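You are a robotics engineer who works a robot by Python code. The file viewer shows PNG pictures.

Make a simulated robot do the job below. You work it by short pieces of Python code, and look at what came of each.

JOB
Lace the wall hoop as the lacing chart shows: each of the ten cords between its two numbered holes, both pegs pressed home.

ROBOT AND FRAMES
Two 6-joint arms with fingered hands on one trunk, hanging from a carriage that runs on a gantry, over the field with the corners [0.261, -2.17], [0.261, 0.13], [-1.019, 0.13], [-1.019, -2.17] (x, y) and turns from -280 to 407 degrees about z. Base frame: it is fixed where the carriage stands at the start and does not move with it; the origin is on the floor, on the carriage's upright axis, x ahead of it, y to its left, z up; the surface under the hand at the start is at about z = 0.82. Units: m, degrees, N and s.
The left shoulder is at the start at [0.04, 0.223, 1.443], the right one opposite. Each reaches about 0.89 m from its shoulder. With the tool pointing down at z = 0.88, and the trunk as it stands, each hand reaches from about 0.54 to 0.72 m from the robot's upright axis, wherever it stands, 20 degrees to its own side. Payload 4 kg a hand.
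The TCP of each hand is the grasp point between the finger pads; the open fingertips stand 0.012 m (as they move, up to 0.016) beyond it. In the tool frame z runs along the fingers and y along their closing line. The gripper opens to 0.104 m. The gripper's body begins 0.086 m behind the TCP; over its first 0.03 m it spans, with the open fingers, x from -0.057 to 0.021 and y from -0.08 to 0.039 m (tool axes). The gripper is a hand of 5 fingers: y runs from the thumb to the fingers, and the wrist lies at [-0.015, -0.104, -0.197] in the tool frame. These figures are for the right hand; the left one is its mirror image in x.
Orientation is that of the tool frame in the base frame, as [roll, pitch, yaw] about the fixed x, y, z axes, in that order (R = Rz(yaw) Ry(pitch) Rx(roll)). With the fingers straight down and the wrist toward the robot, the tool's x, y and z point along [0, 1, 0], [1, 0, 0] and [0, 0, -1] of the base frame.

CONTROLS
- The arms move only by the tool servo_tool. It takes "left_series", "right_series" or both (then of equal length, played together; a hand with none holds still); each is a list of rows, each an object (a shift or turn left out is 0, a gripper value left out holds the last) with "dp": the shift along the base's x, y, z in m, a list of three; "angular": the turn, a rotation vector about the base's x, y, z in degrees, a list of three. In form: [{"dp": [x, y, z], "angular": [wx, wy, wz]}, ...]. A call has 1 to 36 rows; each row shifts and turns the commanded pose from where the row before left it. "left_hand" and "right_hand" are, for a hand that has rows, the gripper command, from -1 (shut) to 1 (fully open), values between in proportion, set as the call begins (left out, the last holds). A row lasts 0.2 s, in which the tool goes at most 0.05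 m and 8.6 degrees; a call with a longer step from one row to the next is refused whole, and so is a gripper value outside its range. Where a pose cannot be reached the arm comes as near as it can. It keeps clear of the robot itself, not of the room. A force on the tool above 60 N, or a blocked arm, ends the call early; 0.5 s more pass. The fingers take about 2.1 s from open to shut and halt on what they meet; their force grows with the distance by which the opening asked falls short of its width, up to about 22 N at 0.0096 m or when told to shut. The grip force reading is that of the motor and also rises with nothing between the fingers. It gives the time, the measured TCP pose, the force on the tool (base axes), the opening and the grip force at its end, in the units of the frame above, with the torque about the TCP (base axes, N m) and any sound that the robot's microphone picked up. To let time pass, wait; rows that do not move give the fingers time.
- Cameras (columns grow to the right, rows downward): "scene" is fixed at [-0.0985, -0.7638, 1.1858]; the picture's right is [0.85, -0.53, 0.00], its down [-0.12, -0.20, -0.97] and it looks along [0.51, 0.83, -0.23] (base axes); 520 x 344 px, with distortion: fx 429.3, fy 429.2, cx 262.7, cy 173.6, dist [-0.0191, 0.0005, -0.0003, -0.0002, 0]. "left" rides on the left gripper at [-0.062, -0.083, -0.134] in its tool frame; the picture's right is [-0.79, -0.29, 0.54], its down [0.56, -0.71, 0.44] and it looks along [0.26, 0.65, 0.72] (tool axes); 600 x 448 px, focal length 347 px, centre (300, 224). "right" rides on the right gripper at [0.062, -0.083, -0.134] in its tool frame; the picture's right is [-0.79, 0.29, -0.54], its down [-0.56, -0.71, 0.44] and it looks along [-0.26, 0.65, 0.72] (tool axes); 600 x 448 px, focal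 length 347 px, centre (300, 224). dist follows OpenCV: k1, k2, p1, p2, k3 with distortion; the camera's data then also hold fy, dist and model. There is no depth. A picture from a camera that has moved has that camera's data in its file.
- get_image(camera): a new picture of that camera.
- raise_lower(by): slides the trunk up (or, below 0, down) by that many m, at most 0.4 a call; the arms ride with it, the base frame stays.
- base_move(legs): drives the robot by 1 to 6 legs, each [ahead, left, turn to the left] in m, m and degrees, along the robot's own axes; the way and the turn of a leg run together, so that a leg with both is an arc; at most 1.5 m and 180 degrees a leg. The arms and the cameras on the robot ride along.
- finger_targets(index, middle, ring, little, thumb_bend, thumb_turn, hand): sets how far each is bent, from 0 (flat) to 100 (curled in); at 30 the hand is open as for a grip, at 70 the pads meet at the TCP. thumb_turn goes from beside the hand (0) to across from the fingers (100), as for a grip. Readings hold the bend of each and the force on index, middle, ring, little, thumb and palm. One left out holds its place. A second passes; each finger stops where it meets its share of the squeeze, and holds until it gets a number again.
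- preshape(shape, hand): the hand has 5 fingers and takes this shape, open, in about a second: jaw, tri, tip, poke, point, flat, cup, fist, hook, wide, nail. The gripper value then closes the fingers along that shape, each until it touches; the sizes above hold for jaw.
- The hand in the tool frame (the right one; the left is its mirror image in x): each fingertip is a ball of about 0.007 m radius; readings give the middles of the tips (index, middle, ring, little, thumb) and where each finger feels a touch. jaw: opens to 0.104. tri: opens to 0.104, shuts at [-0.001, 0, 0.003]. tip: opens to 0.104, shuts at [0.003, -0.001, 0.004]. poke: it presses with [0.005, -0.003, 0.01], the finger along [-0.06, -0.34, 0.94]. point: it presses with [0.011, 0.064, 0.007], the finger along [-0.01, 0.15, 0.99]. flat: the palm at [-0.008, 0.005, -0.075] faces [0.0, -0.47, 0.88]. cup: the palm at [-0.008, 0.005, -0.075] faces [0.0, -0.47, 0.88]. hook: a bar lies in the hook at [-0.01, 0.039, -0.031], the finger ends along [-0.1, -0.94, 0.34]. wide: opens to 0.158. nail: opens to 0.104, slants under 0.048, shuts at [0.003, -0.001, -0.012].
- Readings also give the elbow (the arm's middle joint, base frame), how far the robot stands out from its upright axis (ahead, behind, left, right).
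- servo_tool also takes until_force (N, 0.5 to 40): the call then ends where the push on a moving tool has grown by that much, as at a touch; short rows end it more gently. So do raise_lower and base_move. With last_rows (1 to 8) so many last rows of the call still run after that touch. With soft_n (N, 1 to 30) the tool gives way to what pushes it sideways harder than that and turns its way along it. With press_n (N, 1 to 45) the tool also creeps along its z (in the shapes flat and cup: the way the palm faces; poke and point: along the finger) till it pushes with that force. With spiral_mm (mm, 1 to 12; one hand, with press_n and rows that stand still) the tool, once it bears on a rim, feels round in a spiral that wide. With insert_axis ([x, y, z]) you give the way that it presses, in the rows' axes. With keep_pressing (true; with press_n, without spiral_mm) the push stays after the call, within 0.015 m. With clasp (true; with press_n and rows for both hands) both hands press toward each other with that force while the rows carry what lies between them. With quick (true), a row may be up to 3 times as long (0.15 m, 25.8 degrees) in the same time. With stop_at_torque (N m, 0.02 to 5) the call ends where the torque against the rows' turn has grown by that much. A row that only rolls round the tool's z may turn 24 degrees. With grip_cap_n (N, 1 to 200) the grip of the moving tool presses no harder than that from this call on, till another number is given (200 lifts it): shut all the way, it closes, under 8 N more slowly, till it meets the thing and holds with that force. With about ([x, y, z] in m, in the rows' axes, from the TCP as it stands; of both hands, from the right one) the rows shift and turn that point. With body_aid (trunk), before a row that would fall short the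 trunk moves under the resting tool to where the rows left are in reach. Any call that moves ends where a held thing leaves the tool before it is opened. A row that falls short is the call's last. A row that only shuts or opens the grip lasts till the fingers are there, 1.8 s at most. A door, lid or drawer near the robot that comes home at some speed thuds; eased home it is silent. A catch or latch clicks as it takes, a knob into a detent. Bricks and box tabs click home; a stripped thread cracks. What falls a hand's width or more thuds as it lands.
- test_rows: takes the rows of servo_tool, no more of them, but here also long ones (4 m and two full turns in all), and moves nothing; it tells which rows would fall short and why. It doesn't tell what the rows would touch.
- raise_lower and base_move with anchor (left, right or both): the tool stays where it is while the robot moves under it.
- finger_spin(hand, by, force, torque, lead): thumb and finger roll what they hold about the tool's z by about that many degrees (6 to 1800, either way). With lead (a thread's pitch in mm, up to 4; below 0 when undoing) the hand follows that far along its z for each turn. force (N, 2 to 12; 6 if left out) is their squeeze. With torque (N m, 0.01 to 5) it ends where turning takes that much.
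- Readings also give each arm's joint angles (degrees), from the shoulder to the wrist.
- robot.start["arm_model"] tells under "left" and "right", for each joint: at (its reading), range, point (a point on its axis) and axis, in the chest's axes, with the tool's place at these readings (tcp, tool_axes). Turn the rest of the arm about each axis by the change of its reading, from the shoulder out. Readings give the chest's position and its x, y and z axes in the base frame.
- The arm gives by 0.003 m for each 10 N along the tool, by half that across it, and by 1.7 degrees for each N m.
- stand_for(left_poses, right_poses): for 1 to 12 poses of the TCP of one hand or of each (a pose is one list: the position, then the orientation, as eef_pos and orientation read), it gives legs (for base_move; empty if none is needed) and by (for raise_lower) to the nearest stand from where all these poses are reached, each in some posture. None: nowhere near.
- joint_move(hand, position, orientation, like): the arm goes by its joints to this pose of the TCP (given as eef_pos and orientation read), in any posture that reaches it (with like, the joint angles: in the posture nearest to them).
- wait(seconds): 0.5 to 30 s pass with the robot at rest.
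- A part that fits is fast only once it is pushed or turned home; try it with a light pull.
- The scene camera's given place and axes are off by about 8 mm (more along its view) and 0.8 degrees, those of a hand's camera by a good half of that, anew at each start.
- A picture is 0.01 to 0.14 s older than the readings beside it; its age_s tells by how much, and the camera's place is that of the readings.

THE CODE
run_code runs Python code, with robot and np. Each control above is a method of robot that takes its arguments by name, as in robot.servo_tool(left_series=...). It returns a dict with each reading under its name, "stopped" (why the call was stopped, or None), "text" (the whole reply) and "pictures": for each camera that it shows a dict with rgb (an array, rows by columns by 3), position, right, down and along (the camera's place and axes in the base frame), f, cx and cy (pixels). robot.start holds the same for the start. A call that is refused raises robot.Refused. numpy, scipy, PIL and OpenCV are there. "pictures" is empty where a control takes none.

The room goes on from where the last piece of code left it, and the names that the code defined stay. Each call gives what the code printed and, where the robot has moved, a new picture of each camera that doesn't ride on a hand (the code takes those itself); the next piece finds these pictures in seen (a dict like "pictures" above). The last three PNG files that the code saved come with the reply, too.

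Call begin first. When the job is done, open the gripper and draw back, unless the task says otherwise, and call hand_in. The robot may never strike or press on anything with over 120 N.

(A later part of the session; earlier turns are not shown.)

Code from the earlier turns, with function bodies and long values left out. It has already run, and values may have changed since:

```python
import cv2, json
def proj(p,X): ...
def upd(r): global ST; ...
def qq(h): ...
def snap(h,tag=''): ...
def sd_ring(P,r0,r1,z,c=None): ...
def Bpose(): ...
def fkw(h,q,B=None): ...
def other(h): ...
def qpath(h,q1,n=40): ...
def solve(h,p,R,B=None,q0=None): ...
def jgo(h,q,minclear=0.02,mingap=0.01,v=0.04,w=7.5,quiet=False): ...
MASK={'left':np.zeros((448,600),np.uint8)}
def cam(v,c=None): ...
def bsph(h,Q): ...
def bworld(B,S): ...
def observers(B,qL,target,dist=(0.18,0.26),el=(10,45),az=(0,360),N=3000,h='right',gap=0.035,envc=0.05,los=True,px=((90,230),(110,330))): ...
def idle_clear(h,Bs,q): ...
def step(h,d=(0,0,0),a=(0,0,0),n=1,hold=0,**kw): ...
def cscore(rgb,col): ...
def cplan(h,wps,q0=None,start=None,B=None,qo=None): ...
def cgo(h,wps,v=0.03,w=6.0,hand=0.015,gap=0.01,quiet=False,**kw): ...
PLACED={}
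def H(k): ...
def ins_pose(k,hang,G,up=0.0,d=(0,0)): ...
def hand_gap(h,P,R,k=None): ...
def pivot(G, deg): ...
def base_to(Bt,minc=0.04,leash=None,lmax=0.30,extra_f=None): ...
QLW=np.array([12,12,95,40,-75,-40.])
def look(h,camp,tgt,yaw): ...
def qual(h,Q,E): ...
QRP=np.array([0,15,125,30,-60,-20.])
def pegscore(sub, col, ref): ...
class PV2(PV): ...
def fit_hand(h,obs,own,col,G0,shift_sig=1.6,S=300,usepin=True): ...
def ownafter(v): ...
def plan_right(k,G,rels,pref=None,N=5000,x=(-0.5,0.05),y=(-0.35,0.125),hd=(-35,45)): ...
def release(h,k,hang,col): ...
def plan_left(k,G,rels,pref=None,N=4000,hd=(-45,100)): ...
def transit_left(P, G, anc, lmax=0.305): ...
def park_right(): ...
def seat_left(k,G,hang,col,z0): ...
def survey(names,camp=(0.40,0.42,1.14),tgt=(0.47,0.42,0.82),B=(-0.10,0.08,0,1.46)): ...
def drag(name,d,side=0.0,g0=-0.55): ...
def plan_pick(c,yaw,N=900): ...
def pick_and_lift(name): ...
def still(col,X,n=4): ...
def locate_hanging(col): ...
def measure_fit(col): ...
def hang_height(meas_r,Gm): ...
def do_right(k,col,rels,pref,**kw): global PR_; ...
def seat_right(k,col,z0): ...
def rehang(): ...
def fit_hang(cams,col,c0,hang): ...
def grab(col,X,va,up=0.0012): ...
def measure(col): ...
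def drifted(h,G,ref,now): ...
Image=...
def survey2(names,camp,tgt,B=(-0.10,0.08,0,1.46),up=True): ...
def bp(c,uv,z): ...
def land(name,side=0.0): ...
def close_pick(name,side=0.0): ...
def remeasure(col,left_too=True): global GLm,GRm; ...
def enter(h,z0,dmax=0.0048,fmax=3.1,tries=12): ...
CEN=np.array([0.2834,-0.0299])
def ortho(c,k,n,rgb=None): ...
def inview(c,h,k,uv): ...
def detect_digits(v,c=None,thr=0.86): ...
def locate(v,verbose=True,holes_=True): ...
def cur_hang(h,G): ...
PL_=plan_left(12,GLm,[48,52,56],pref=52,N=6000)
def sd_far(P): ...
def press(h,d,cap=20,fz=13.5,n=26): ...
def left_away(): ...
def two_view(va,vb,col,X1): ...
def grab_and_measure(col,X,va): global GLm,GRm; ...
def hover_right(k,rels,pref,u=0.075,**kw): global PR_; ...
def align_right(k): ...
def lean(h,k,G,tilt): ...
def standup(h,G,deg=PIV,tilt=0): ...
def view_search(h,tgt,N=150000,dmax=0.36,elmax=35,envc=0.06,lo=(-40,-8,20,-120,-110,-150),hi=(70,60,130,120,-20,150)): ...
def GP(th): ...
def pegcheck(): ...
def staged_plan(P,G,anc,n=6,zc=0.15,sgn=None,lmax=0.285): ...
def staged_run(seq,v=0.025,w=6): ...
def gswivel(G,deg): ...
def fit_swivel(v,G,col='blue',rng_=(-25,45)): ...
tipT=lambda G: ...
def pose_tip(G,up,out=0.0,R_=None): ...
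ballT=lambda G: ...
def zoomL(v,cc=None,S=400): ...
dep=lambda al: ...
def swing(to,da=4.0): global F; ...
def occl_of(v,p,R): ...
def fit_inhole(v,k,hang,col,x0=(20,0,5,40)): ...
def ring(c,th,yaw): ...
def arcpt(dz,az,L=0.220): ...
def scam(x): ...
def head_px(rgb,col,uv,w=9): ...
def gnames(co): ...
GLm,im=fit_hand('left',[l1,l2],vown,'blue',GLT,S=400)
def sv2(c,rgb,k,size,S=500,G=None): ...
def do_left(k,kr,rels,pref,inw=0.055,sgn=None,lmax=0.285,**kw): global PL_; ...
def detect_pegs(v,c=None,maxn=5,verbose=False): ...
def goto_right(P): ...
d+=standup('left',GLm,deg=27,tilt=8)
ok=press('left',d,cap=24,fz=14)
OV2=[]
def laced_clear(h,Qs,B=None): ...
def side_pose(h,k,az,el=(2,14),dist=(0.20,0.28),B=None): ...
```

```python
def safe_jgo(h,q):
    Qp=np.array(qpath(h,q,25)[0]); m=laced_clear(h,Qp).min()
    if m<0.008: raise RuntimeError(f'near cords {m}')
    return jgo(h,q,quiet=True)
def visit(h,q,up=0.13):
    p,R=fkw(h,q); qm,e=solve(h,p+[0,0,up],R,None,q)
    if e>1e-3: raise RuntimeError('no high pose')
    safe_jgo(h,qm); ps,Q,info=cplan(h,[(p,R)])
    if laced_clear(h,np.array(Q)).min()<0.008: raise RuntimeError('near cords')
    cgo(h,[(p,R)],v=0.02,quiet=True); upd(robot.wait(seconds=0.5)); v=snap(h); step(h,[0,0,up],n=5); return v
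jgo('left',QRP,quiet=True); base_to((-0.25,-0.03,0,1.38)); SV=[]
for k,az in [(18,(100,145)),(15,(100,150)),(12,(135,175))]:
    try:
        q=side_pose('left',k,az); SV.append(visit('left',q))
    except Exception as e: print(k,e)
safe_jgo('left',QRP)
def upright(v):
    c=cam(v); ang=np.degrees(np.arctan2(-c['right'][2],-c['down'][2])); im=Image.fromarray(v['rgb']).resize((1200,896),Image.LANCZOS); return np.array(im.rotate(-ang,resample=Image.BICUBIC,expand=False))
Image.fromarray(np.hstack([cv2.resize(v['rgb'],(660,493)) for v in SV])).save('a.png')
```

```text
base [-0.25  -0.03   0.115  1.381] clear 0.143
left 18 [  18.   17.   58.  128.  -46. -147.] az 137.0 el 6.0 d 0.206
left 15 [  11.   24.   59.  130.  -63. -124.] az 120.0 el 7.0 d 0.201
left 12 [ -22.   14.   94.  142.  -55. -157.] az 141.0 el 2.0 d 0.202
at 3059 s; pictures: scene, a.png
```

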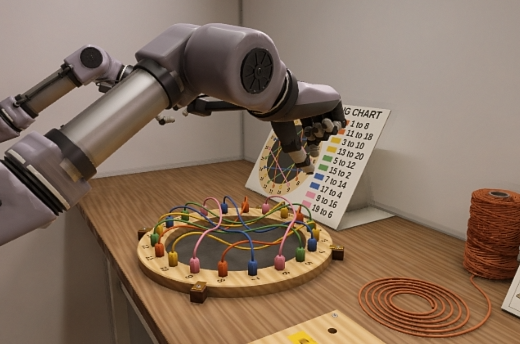

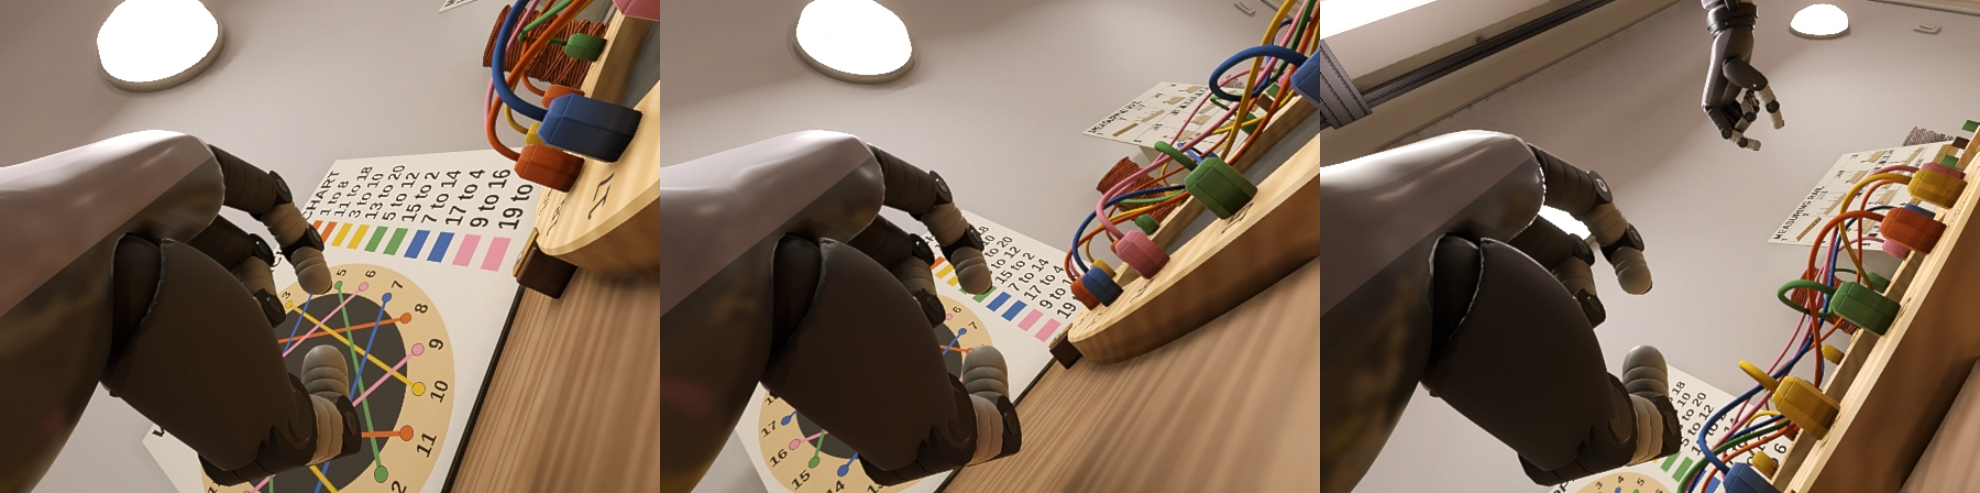

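```python
for k,az in [(9,(200,240)),(7,(195,250))]:
    try:
        q=side_pose('right',k,az,el=(2,12)); SV.append(visit('right',q))
    except Exception as e: print(k,e)
safe_jgo('right',QRP)
def pegtile(v,k,S=240,half=0.02):
    c=cam(v); ctr=H(k)+[0,0,0.012]; dv=ctr-c['position']; rt=np.cross(dv,[0,0,1.]); rt/=np.linalg.norm(rt); g=np.linspace(-half,half,S); X_,Y_=np.meshgrid(g,g)
    if dv@c['along']<0.05: return None
    uv=proj(c,(ctr+X_[...,None]*rt-Y_[...,None]*np.array([0,0,1.])).reshape(-1,3)).reshape(S,S,2).astype(np.float32); u0=uv[S//2,S//2]
    if not(12<u0[0]<588 and 12<u0[1]<436) or MASK[v['h']][int(u0[1]),int(u0[0])]: return None
    im=cv2.remap(v['rgb'],uv[...,0],uv[...,1],cv2.INTER_CUBIC); fr=(cscore(im[S//2-40:S//2+60,S//2-35:S//2+35],PLACED[k])>0.2).mean()
    for z in (0,0.024): y=int((0.012-z+half)/(2*half)*S); cv2.line(im,(0,y),(30,y),(0,255,255),1); cv2.line(im,(S-30,y),(S,y),(0,255,255),1)
    el=np.degrees(np.arcsin(-dv[2]/np.linalg.norm(dv))); cv2.putText(im,f"{k} el{el:.0f}",(4,18),0,0.6,(255,255,255),2); return im,np.linalg.norm(dv),fr
def sheet(views):
    T_=[]
    for k in range(1,21):
        ts=[t for t in (pegtile(v,k) for v in views) if t is not None]
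        T_.append(min(ts,key=lambda t:t[1]+1.0*max(0,0.9-t[2]))[0] if ts else np.zeros((240,240,3),np.uint8))
    return np.vstack([np.hstack(T_[i:i+7]+[np.zeros((240,240,3),np.uint8)]*(7-len(T_[i:i+7]))) for i in (0,7,14)])
Image.fromarray(sheet(SV)).save('a.png')
```

```text
right 9 [ -24.   19.  103.  124.  -53. -160.] az 217.0 el 3.0 d 0.216
right 7 [ -27.   18.  111.  117.  -27. -149.] az 198.0 el 7.0 d 0.257
at 3072 s; pictures: scene, a.png
```

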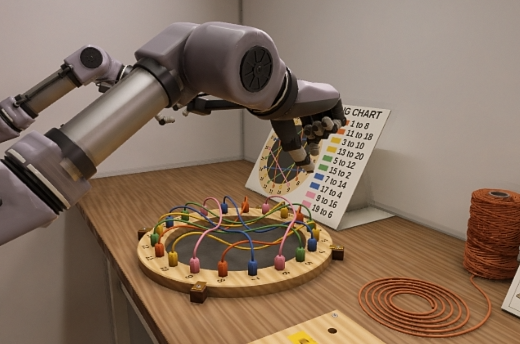

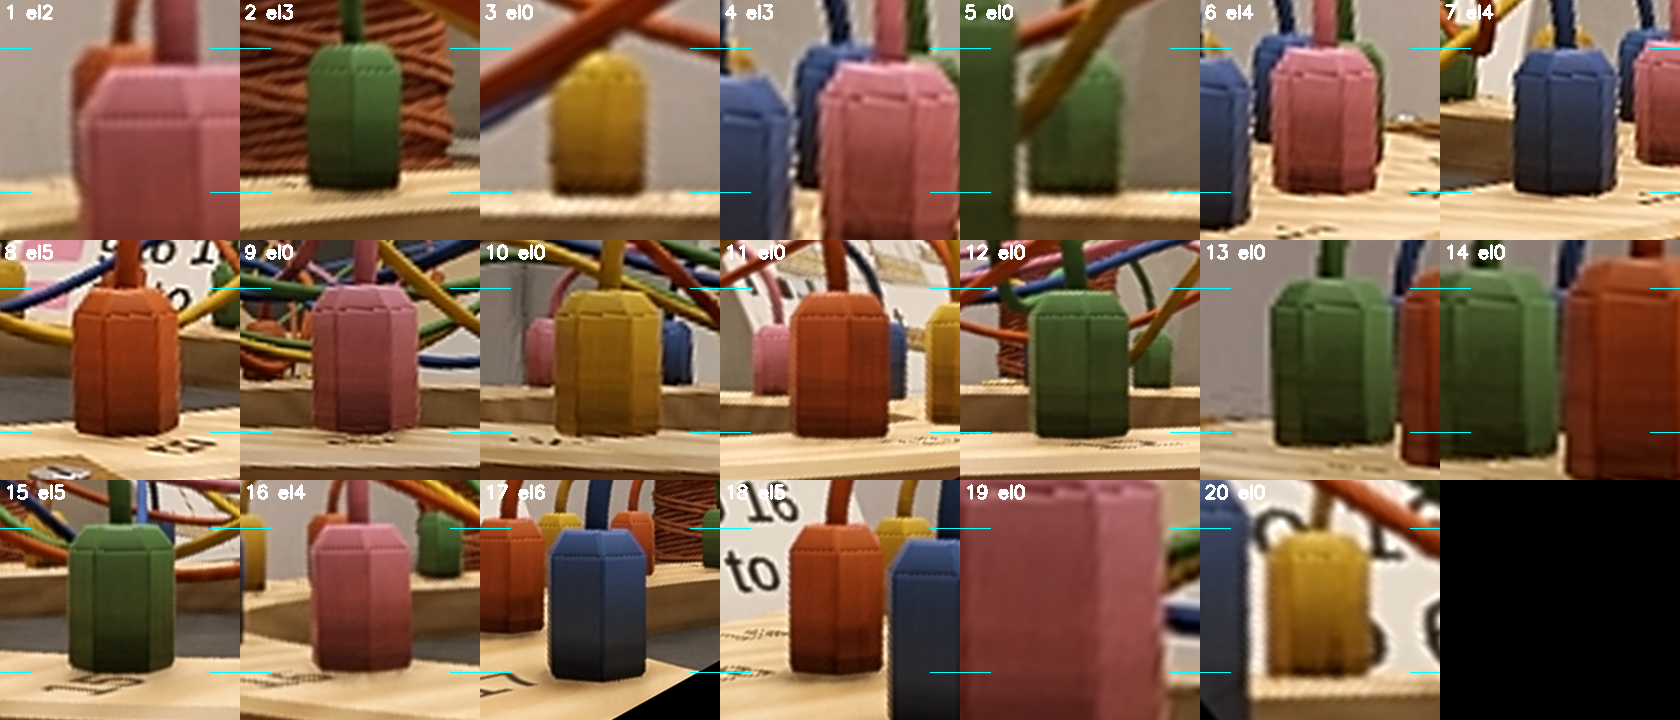

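```python
rows_=[]
for k in (1,4,13,14,19):
    ts=[pegtile(v,k,S=200) for v in SV]; rows_.append(np.hstack([t[0] if t is not None else np.zeros((200,200,3),np.uint8) for t in ts]))
Image.fromarray(np.vstack(rows_)).save('a.png')
```

```text
at 3072 s; pictures: a.png
```

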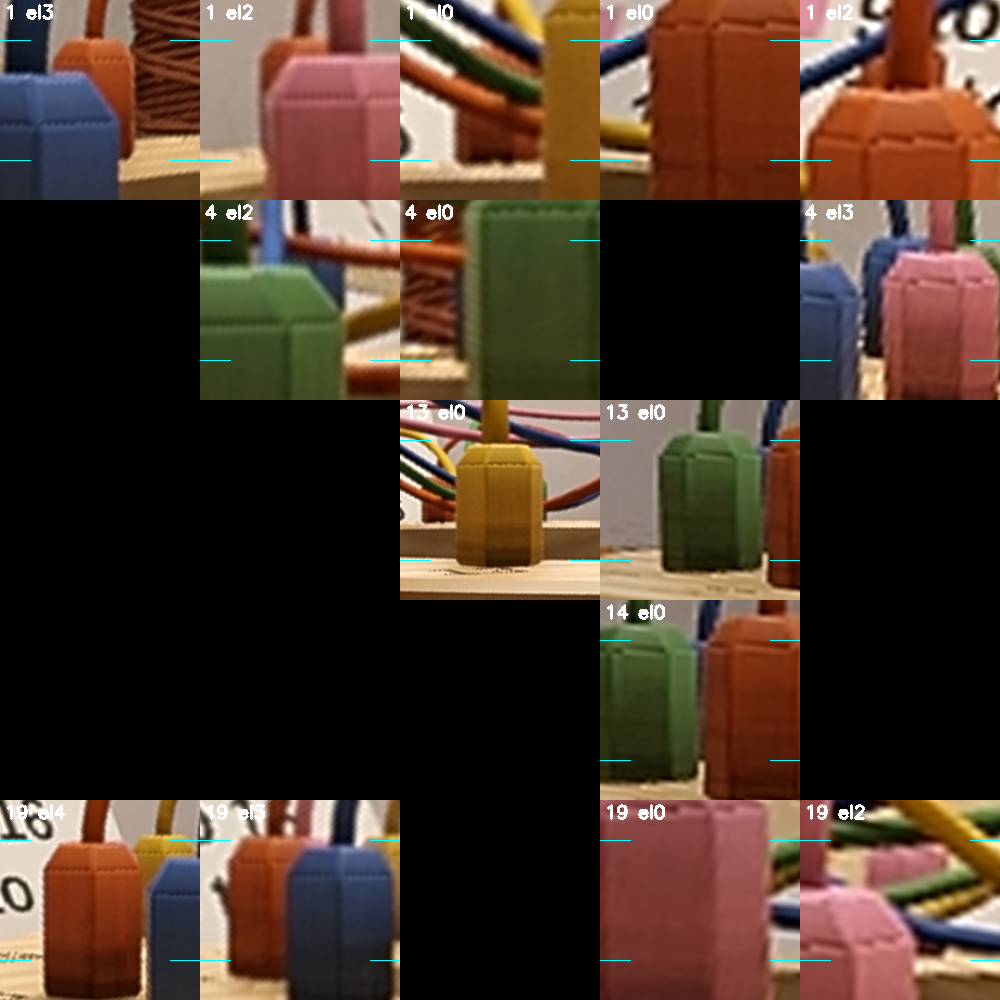

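```python
n0=len(SV)
for k,az in [(14,(115,160)),(19,(95,116))]:
    try:
        q=side_pose('left',k,az,dist=(0.20,0.33),el=(2,16))
        if q is None: print(k,'no pose'); continue
        SV.append(visit('left',q))
    except Exception as e: print(k,e)
safe_jgo('left',QRP)
T_=[t[0] for k in (14,19,20,1) for t in [pegtile(v,k,S=260) for v in SV[n0:]] if t is not None]
Image.fromarray(np.hstack(T_)).save('a.png')
```

```text
left 14 [ -14.   23.   92.  130.  -59. -150.] az 141.0 el 3.0 d 0.207
left 19 [  37.   16.   43.   95.  -67. -157.] az 113.0 el 13.0 d 0.278
at 3086 s; pictures: scene, a.png
```

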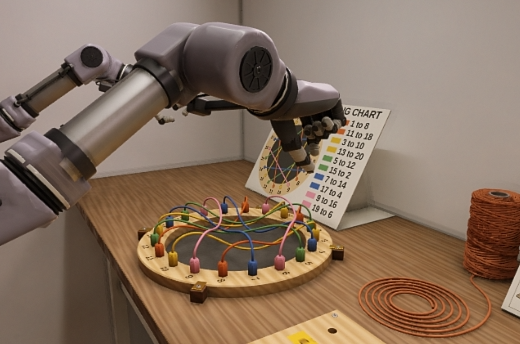

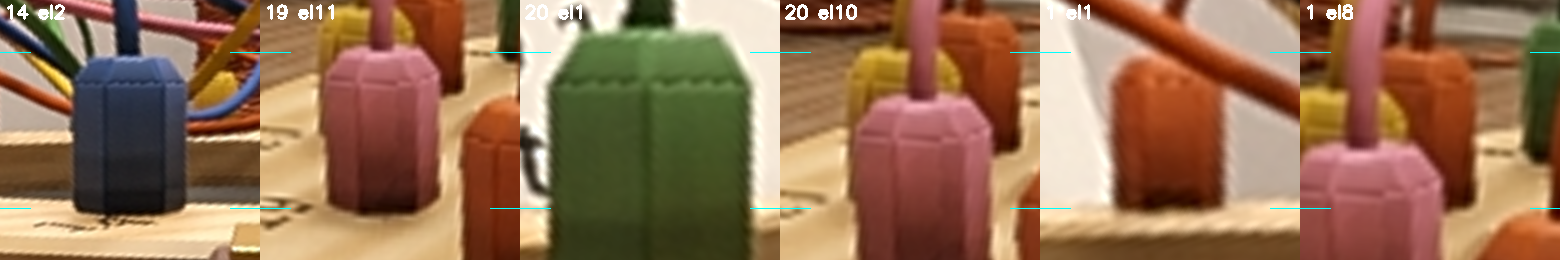

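```python
r=robot.raise_lower(by=0.12); upd(r); print(r['stopped'])
base_to((-0.55,-0.03,0,1.50))
step('left',hold=6,left_hand=1)
step('right',hold=6,right_hand=1)
r=robot.wait(seconds=4)
print(r['text'])
```

```text
None
base [-0.547 -0.031  0.115  1.498] clear 0.262
t: 3107.8
left_eef_pos: [-0.0233, 0.2258, 1.1767]
left_orientation: [153.0, -8.3, 64.6]
left_contact_force: [-0.3, 0.7, 0.3]
left_mean force: [-0.06, -0.06, 0.06]
left_moment: [0.02, 0.0, -0.01]
left_grip_width: 0.0973
left_gripper_force: 0.1
left_shape: nail
left_bend: [31.0, 93.0, 95.0, 96.0, 33.0, 98.0]
left_finger forces: [0.0, 0.0, 0.0, 0.0, 0.0, 0.0]
left_fingertips: [[-0.0112, 0.0559, 0.0036], [0.0098, -0.0037, -0.0464], [0.0262, -0.0071, -0.0557], [0.0425, -0.0102, -0.0621], [-0.0002, -0.0586, 0.0017]]
left_joint angles: [0.4, 15.1, 0.0, 125.4, 29.7, -61.0, -19.6]
left_elbow: [-0.474, 0.2831, 1.1667]
right_eef_pos: [-0.021, -0.2852, 1.1771]
right_orientation: [152.4, 8.4, 115.8]
right_contact_force: [-0.1, -0.4, -0.4]
right_mean force: [0.05, -0.02, -0.01]
right_moment: [0.02, 0.02, -0.01]
right_grip_width: 0.0998
right_gripper_force: 0.1
right_shape: tip
right_bend: [31.0, 93.0, 95.0, 96.0, 14.0, 98.0]
right_finger forces: [0.1, 0.1, 0.1, 0.0, 0.1, 0.0]
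right_fingertips: [[0.0114, 0.0565, 0.0028], [-0.0101, -0.0037, -0.0479], [-0.0262, -0.0081, -0.055], [-0.0414, -0.01, -0.0625], [-0.0002, -0.0602, 0.0008]]
right_joint angles: [0.1, 15.3, 0.0, 125.5, 30.0, -60.2, -19.8]
right_elbow: [-0.4751, -0.3442, 1.1668]
trunk travel left (down, up): [-0.751, 0.049]
robot x, y, heading: [-0.5444, -0.0325, -0.1]
stands out: [0.579, 0.094, 0.375, 0.376]
chest position: [-0.5472, -0.0308, 1.4977]
chest axes: [[1.0, 0.002, 0.0], [-0.002, 1.0, 0.0], [0.0, 0.0, 1.0]]
at 3108 s; pictures: scene
```

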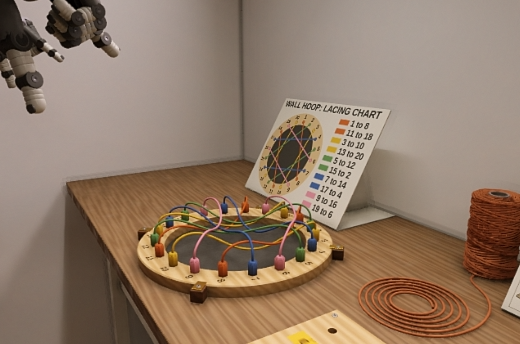

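Request:
hand_in()

```text
Handed in.
```

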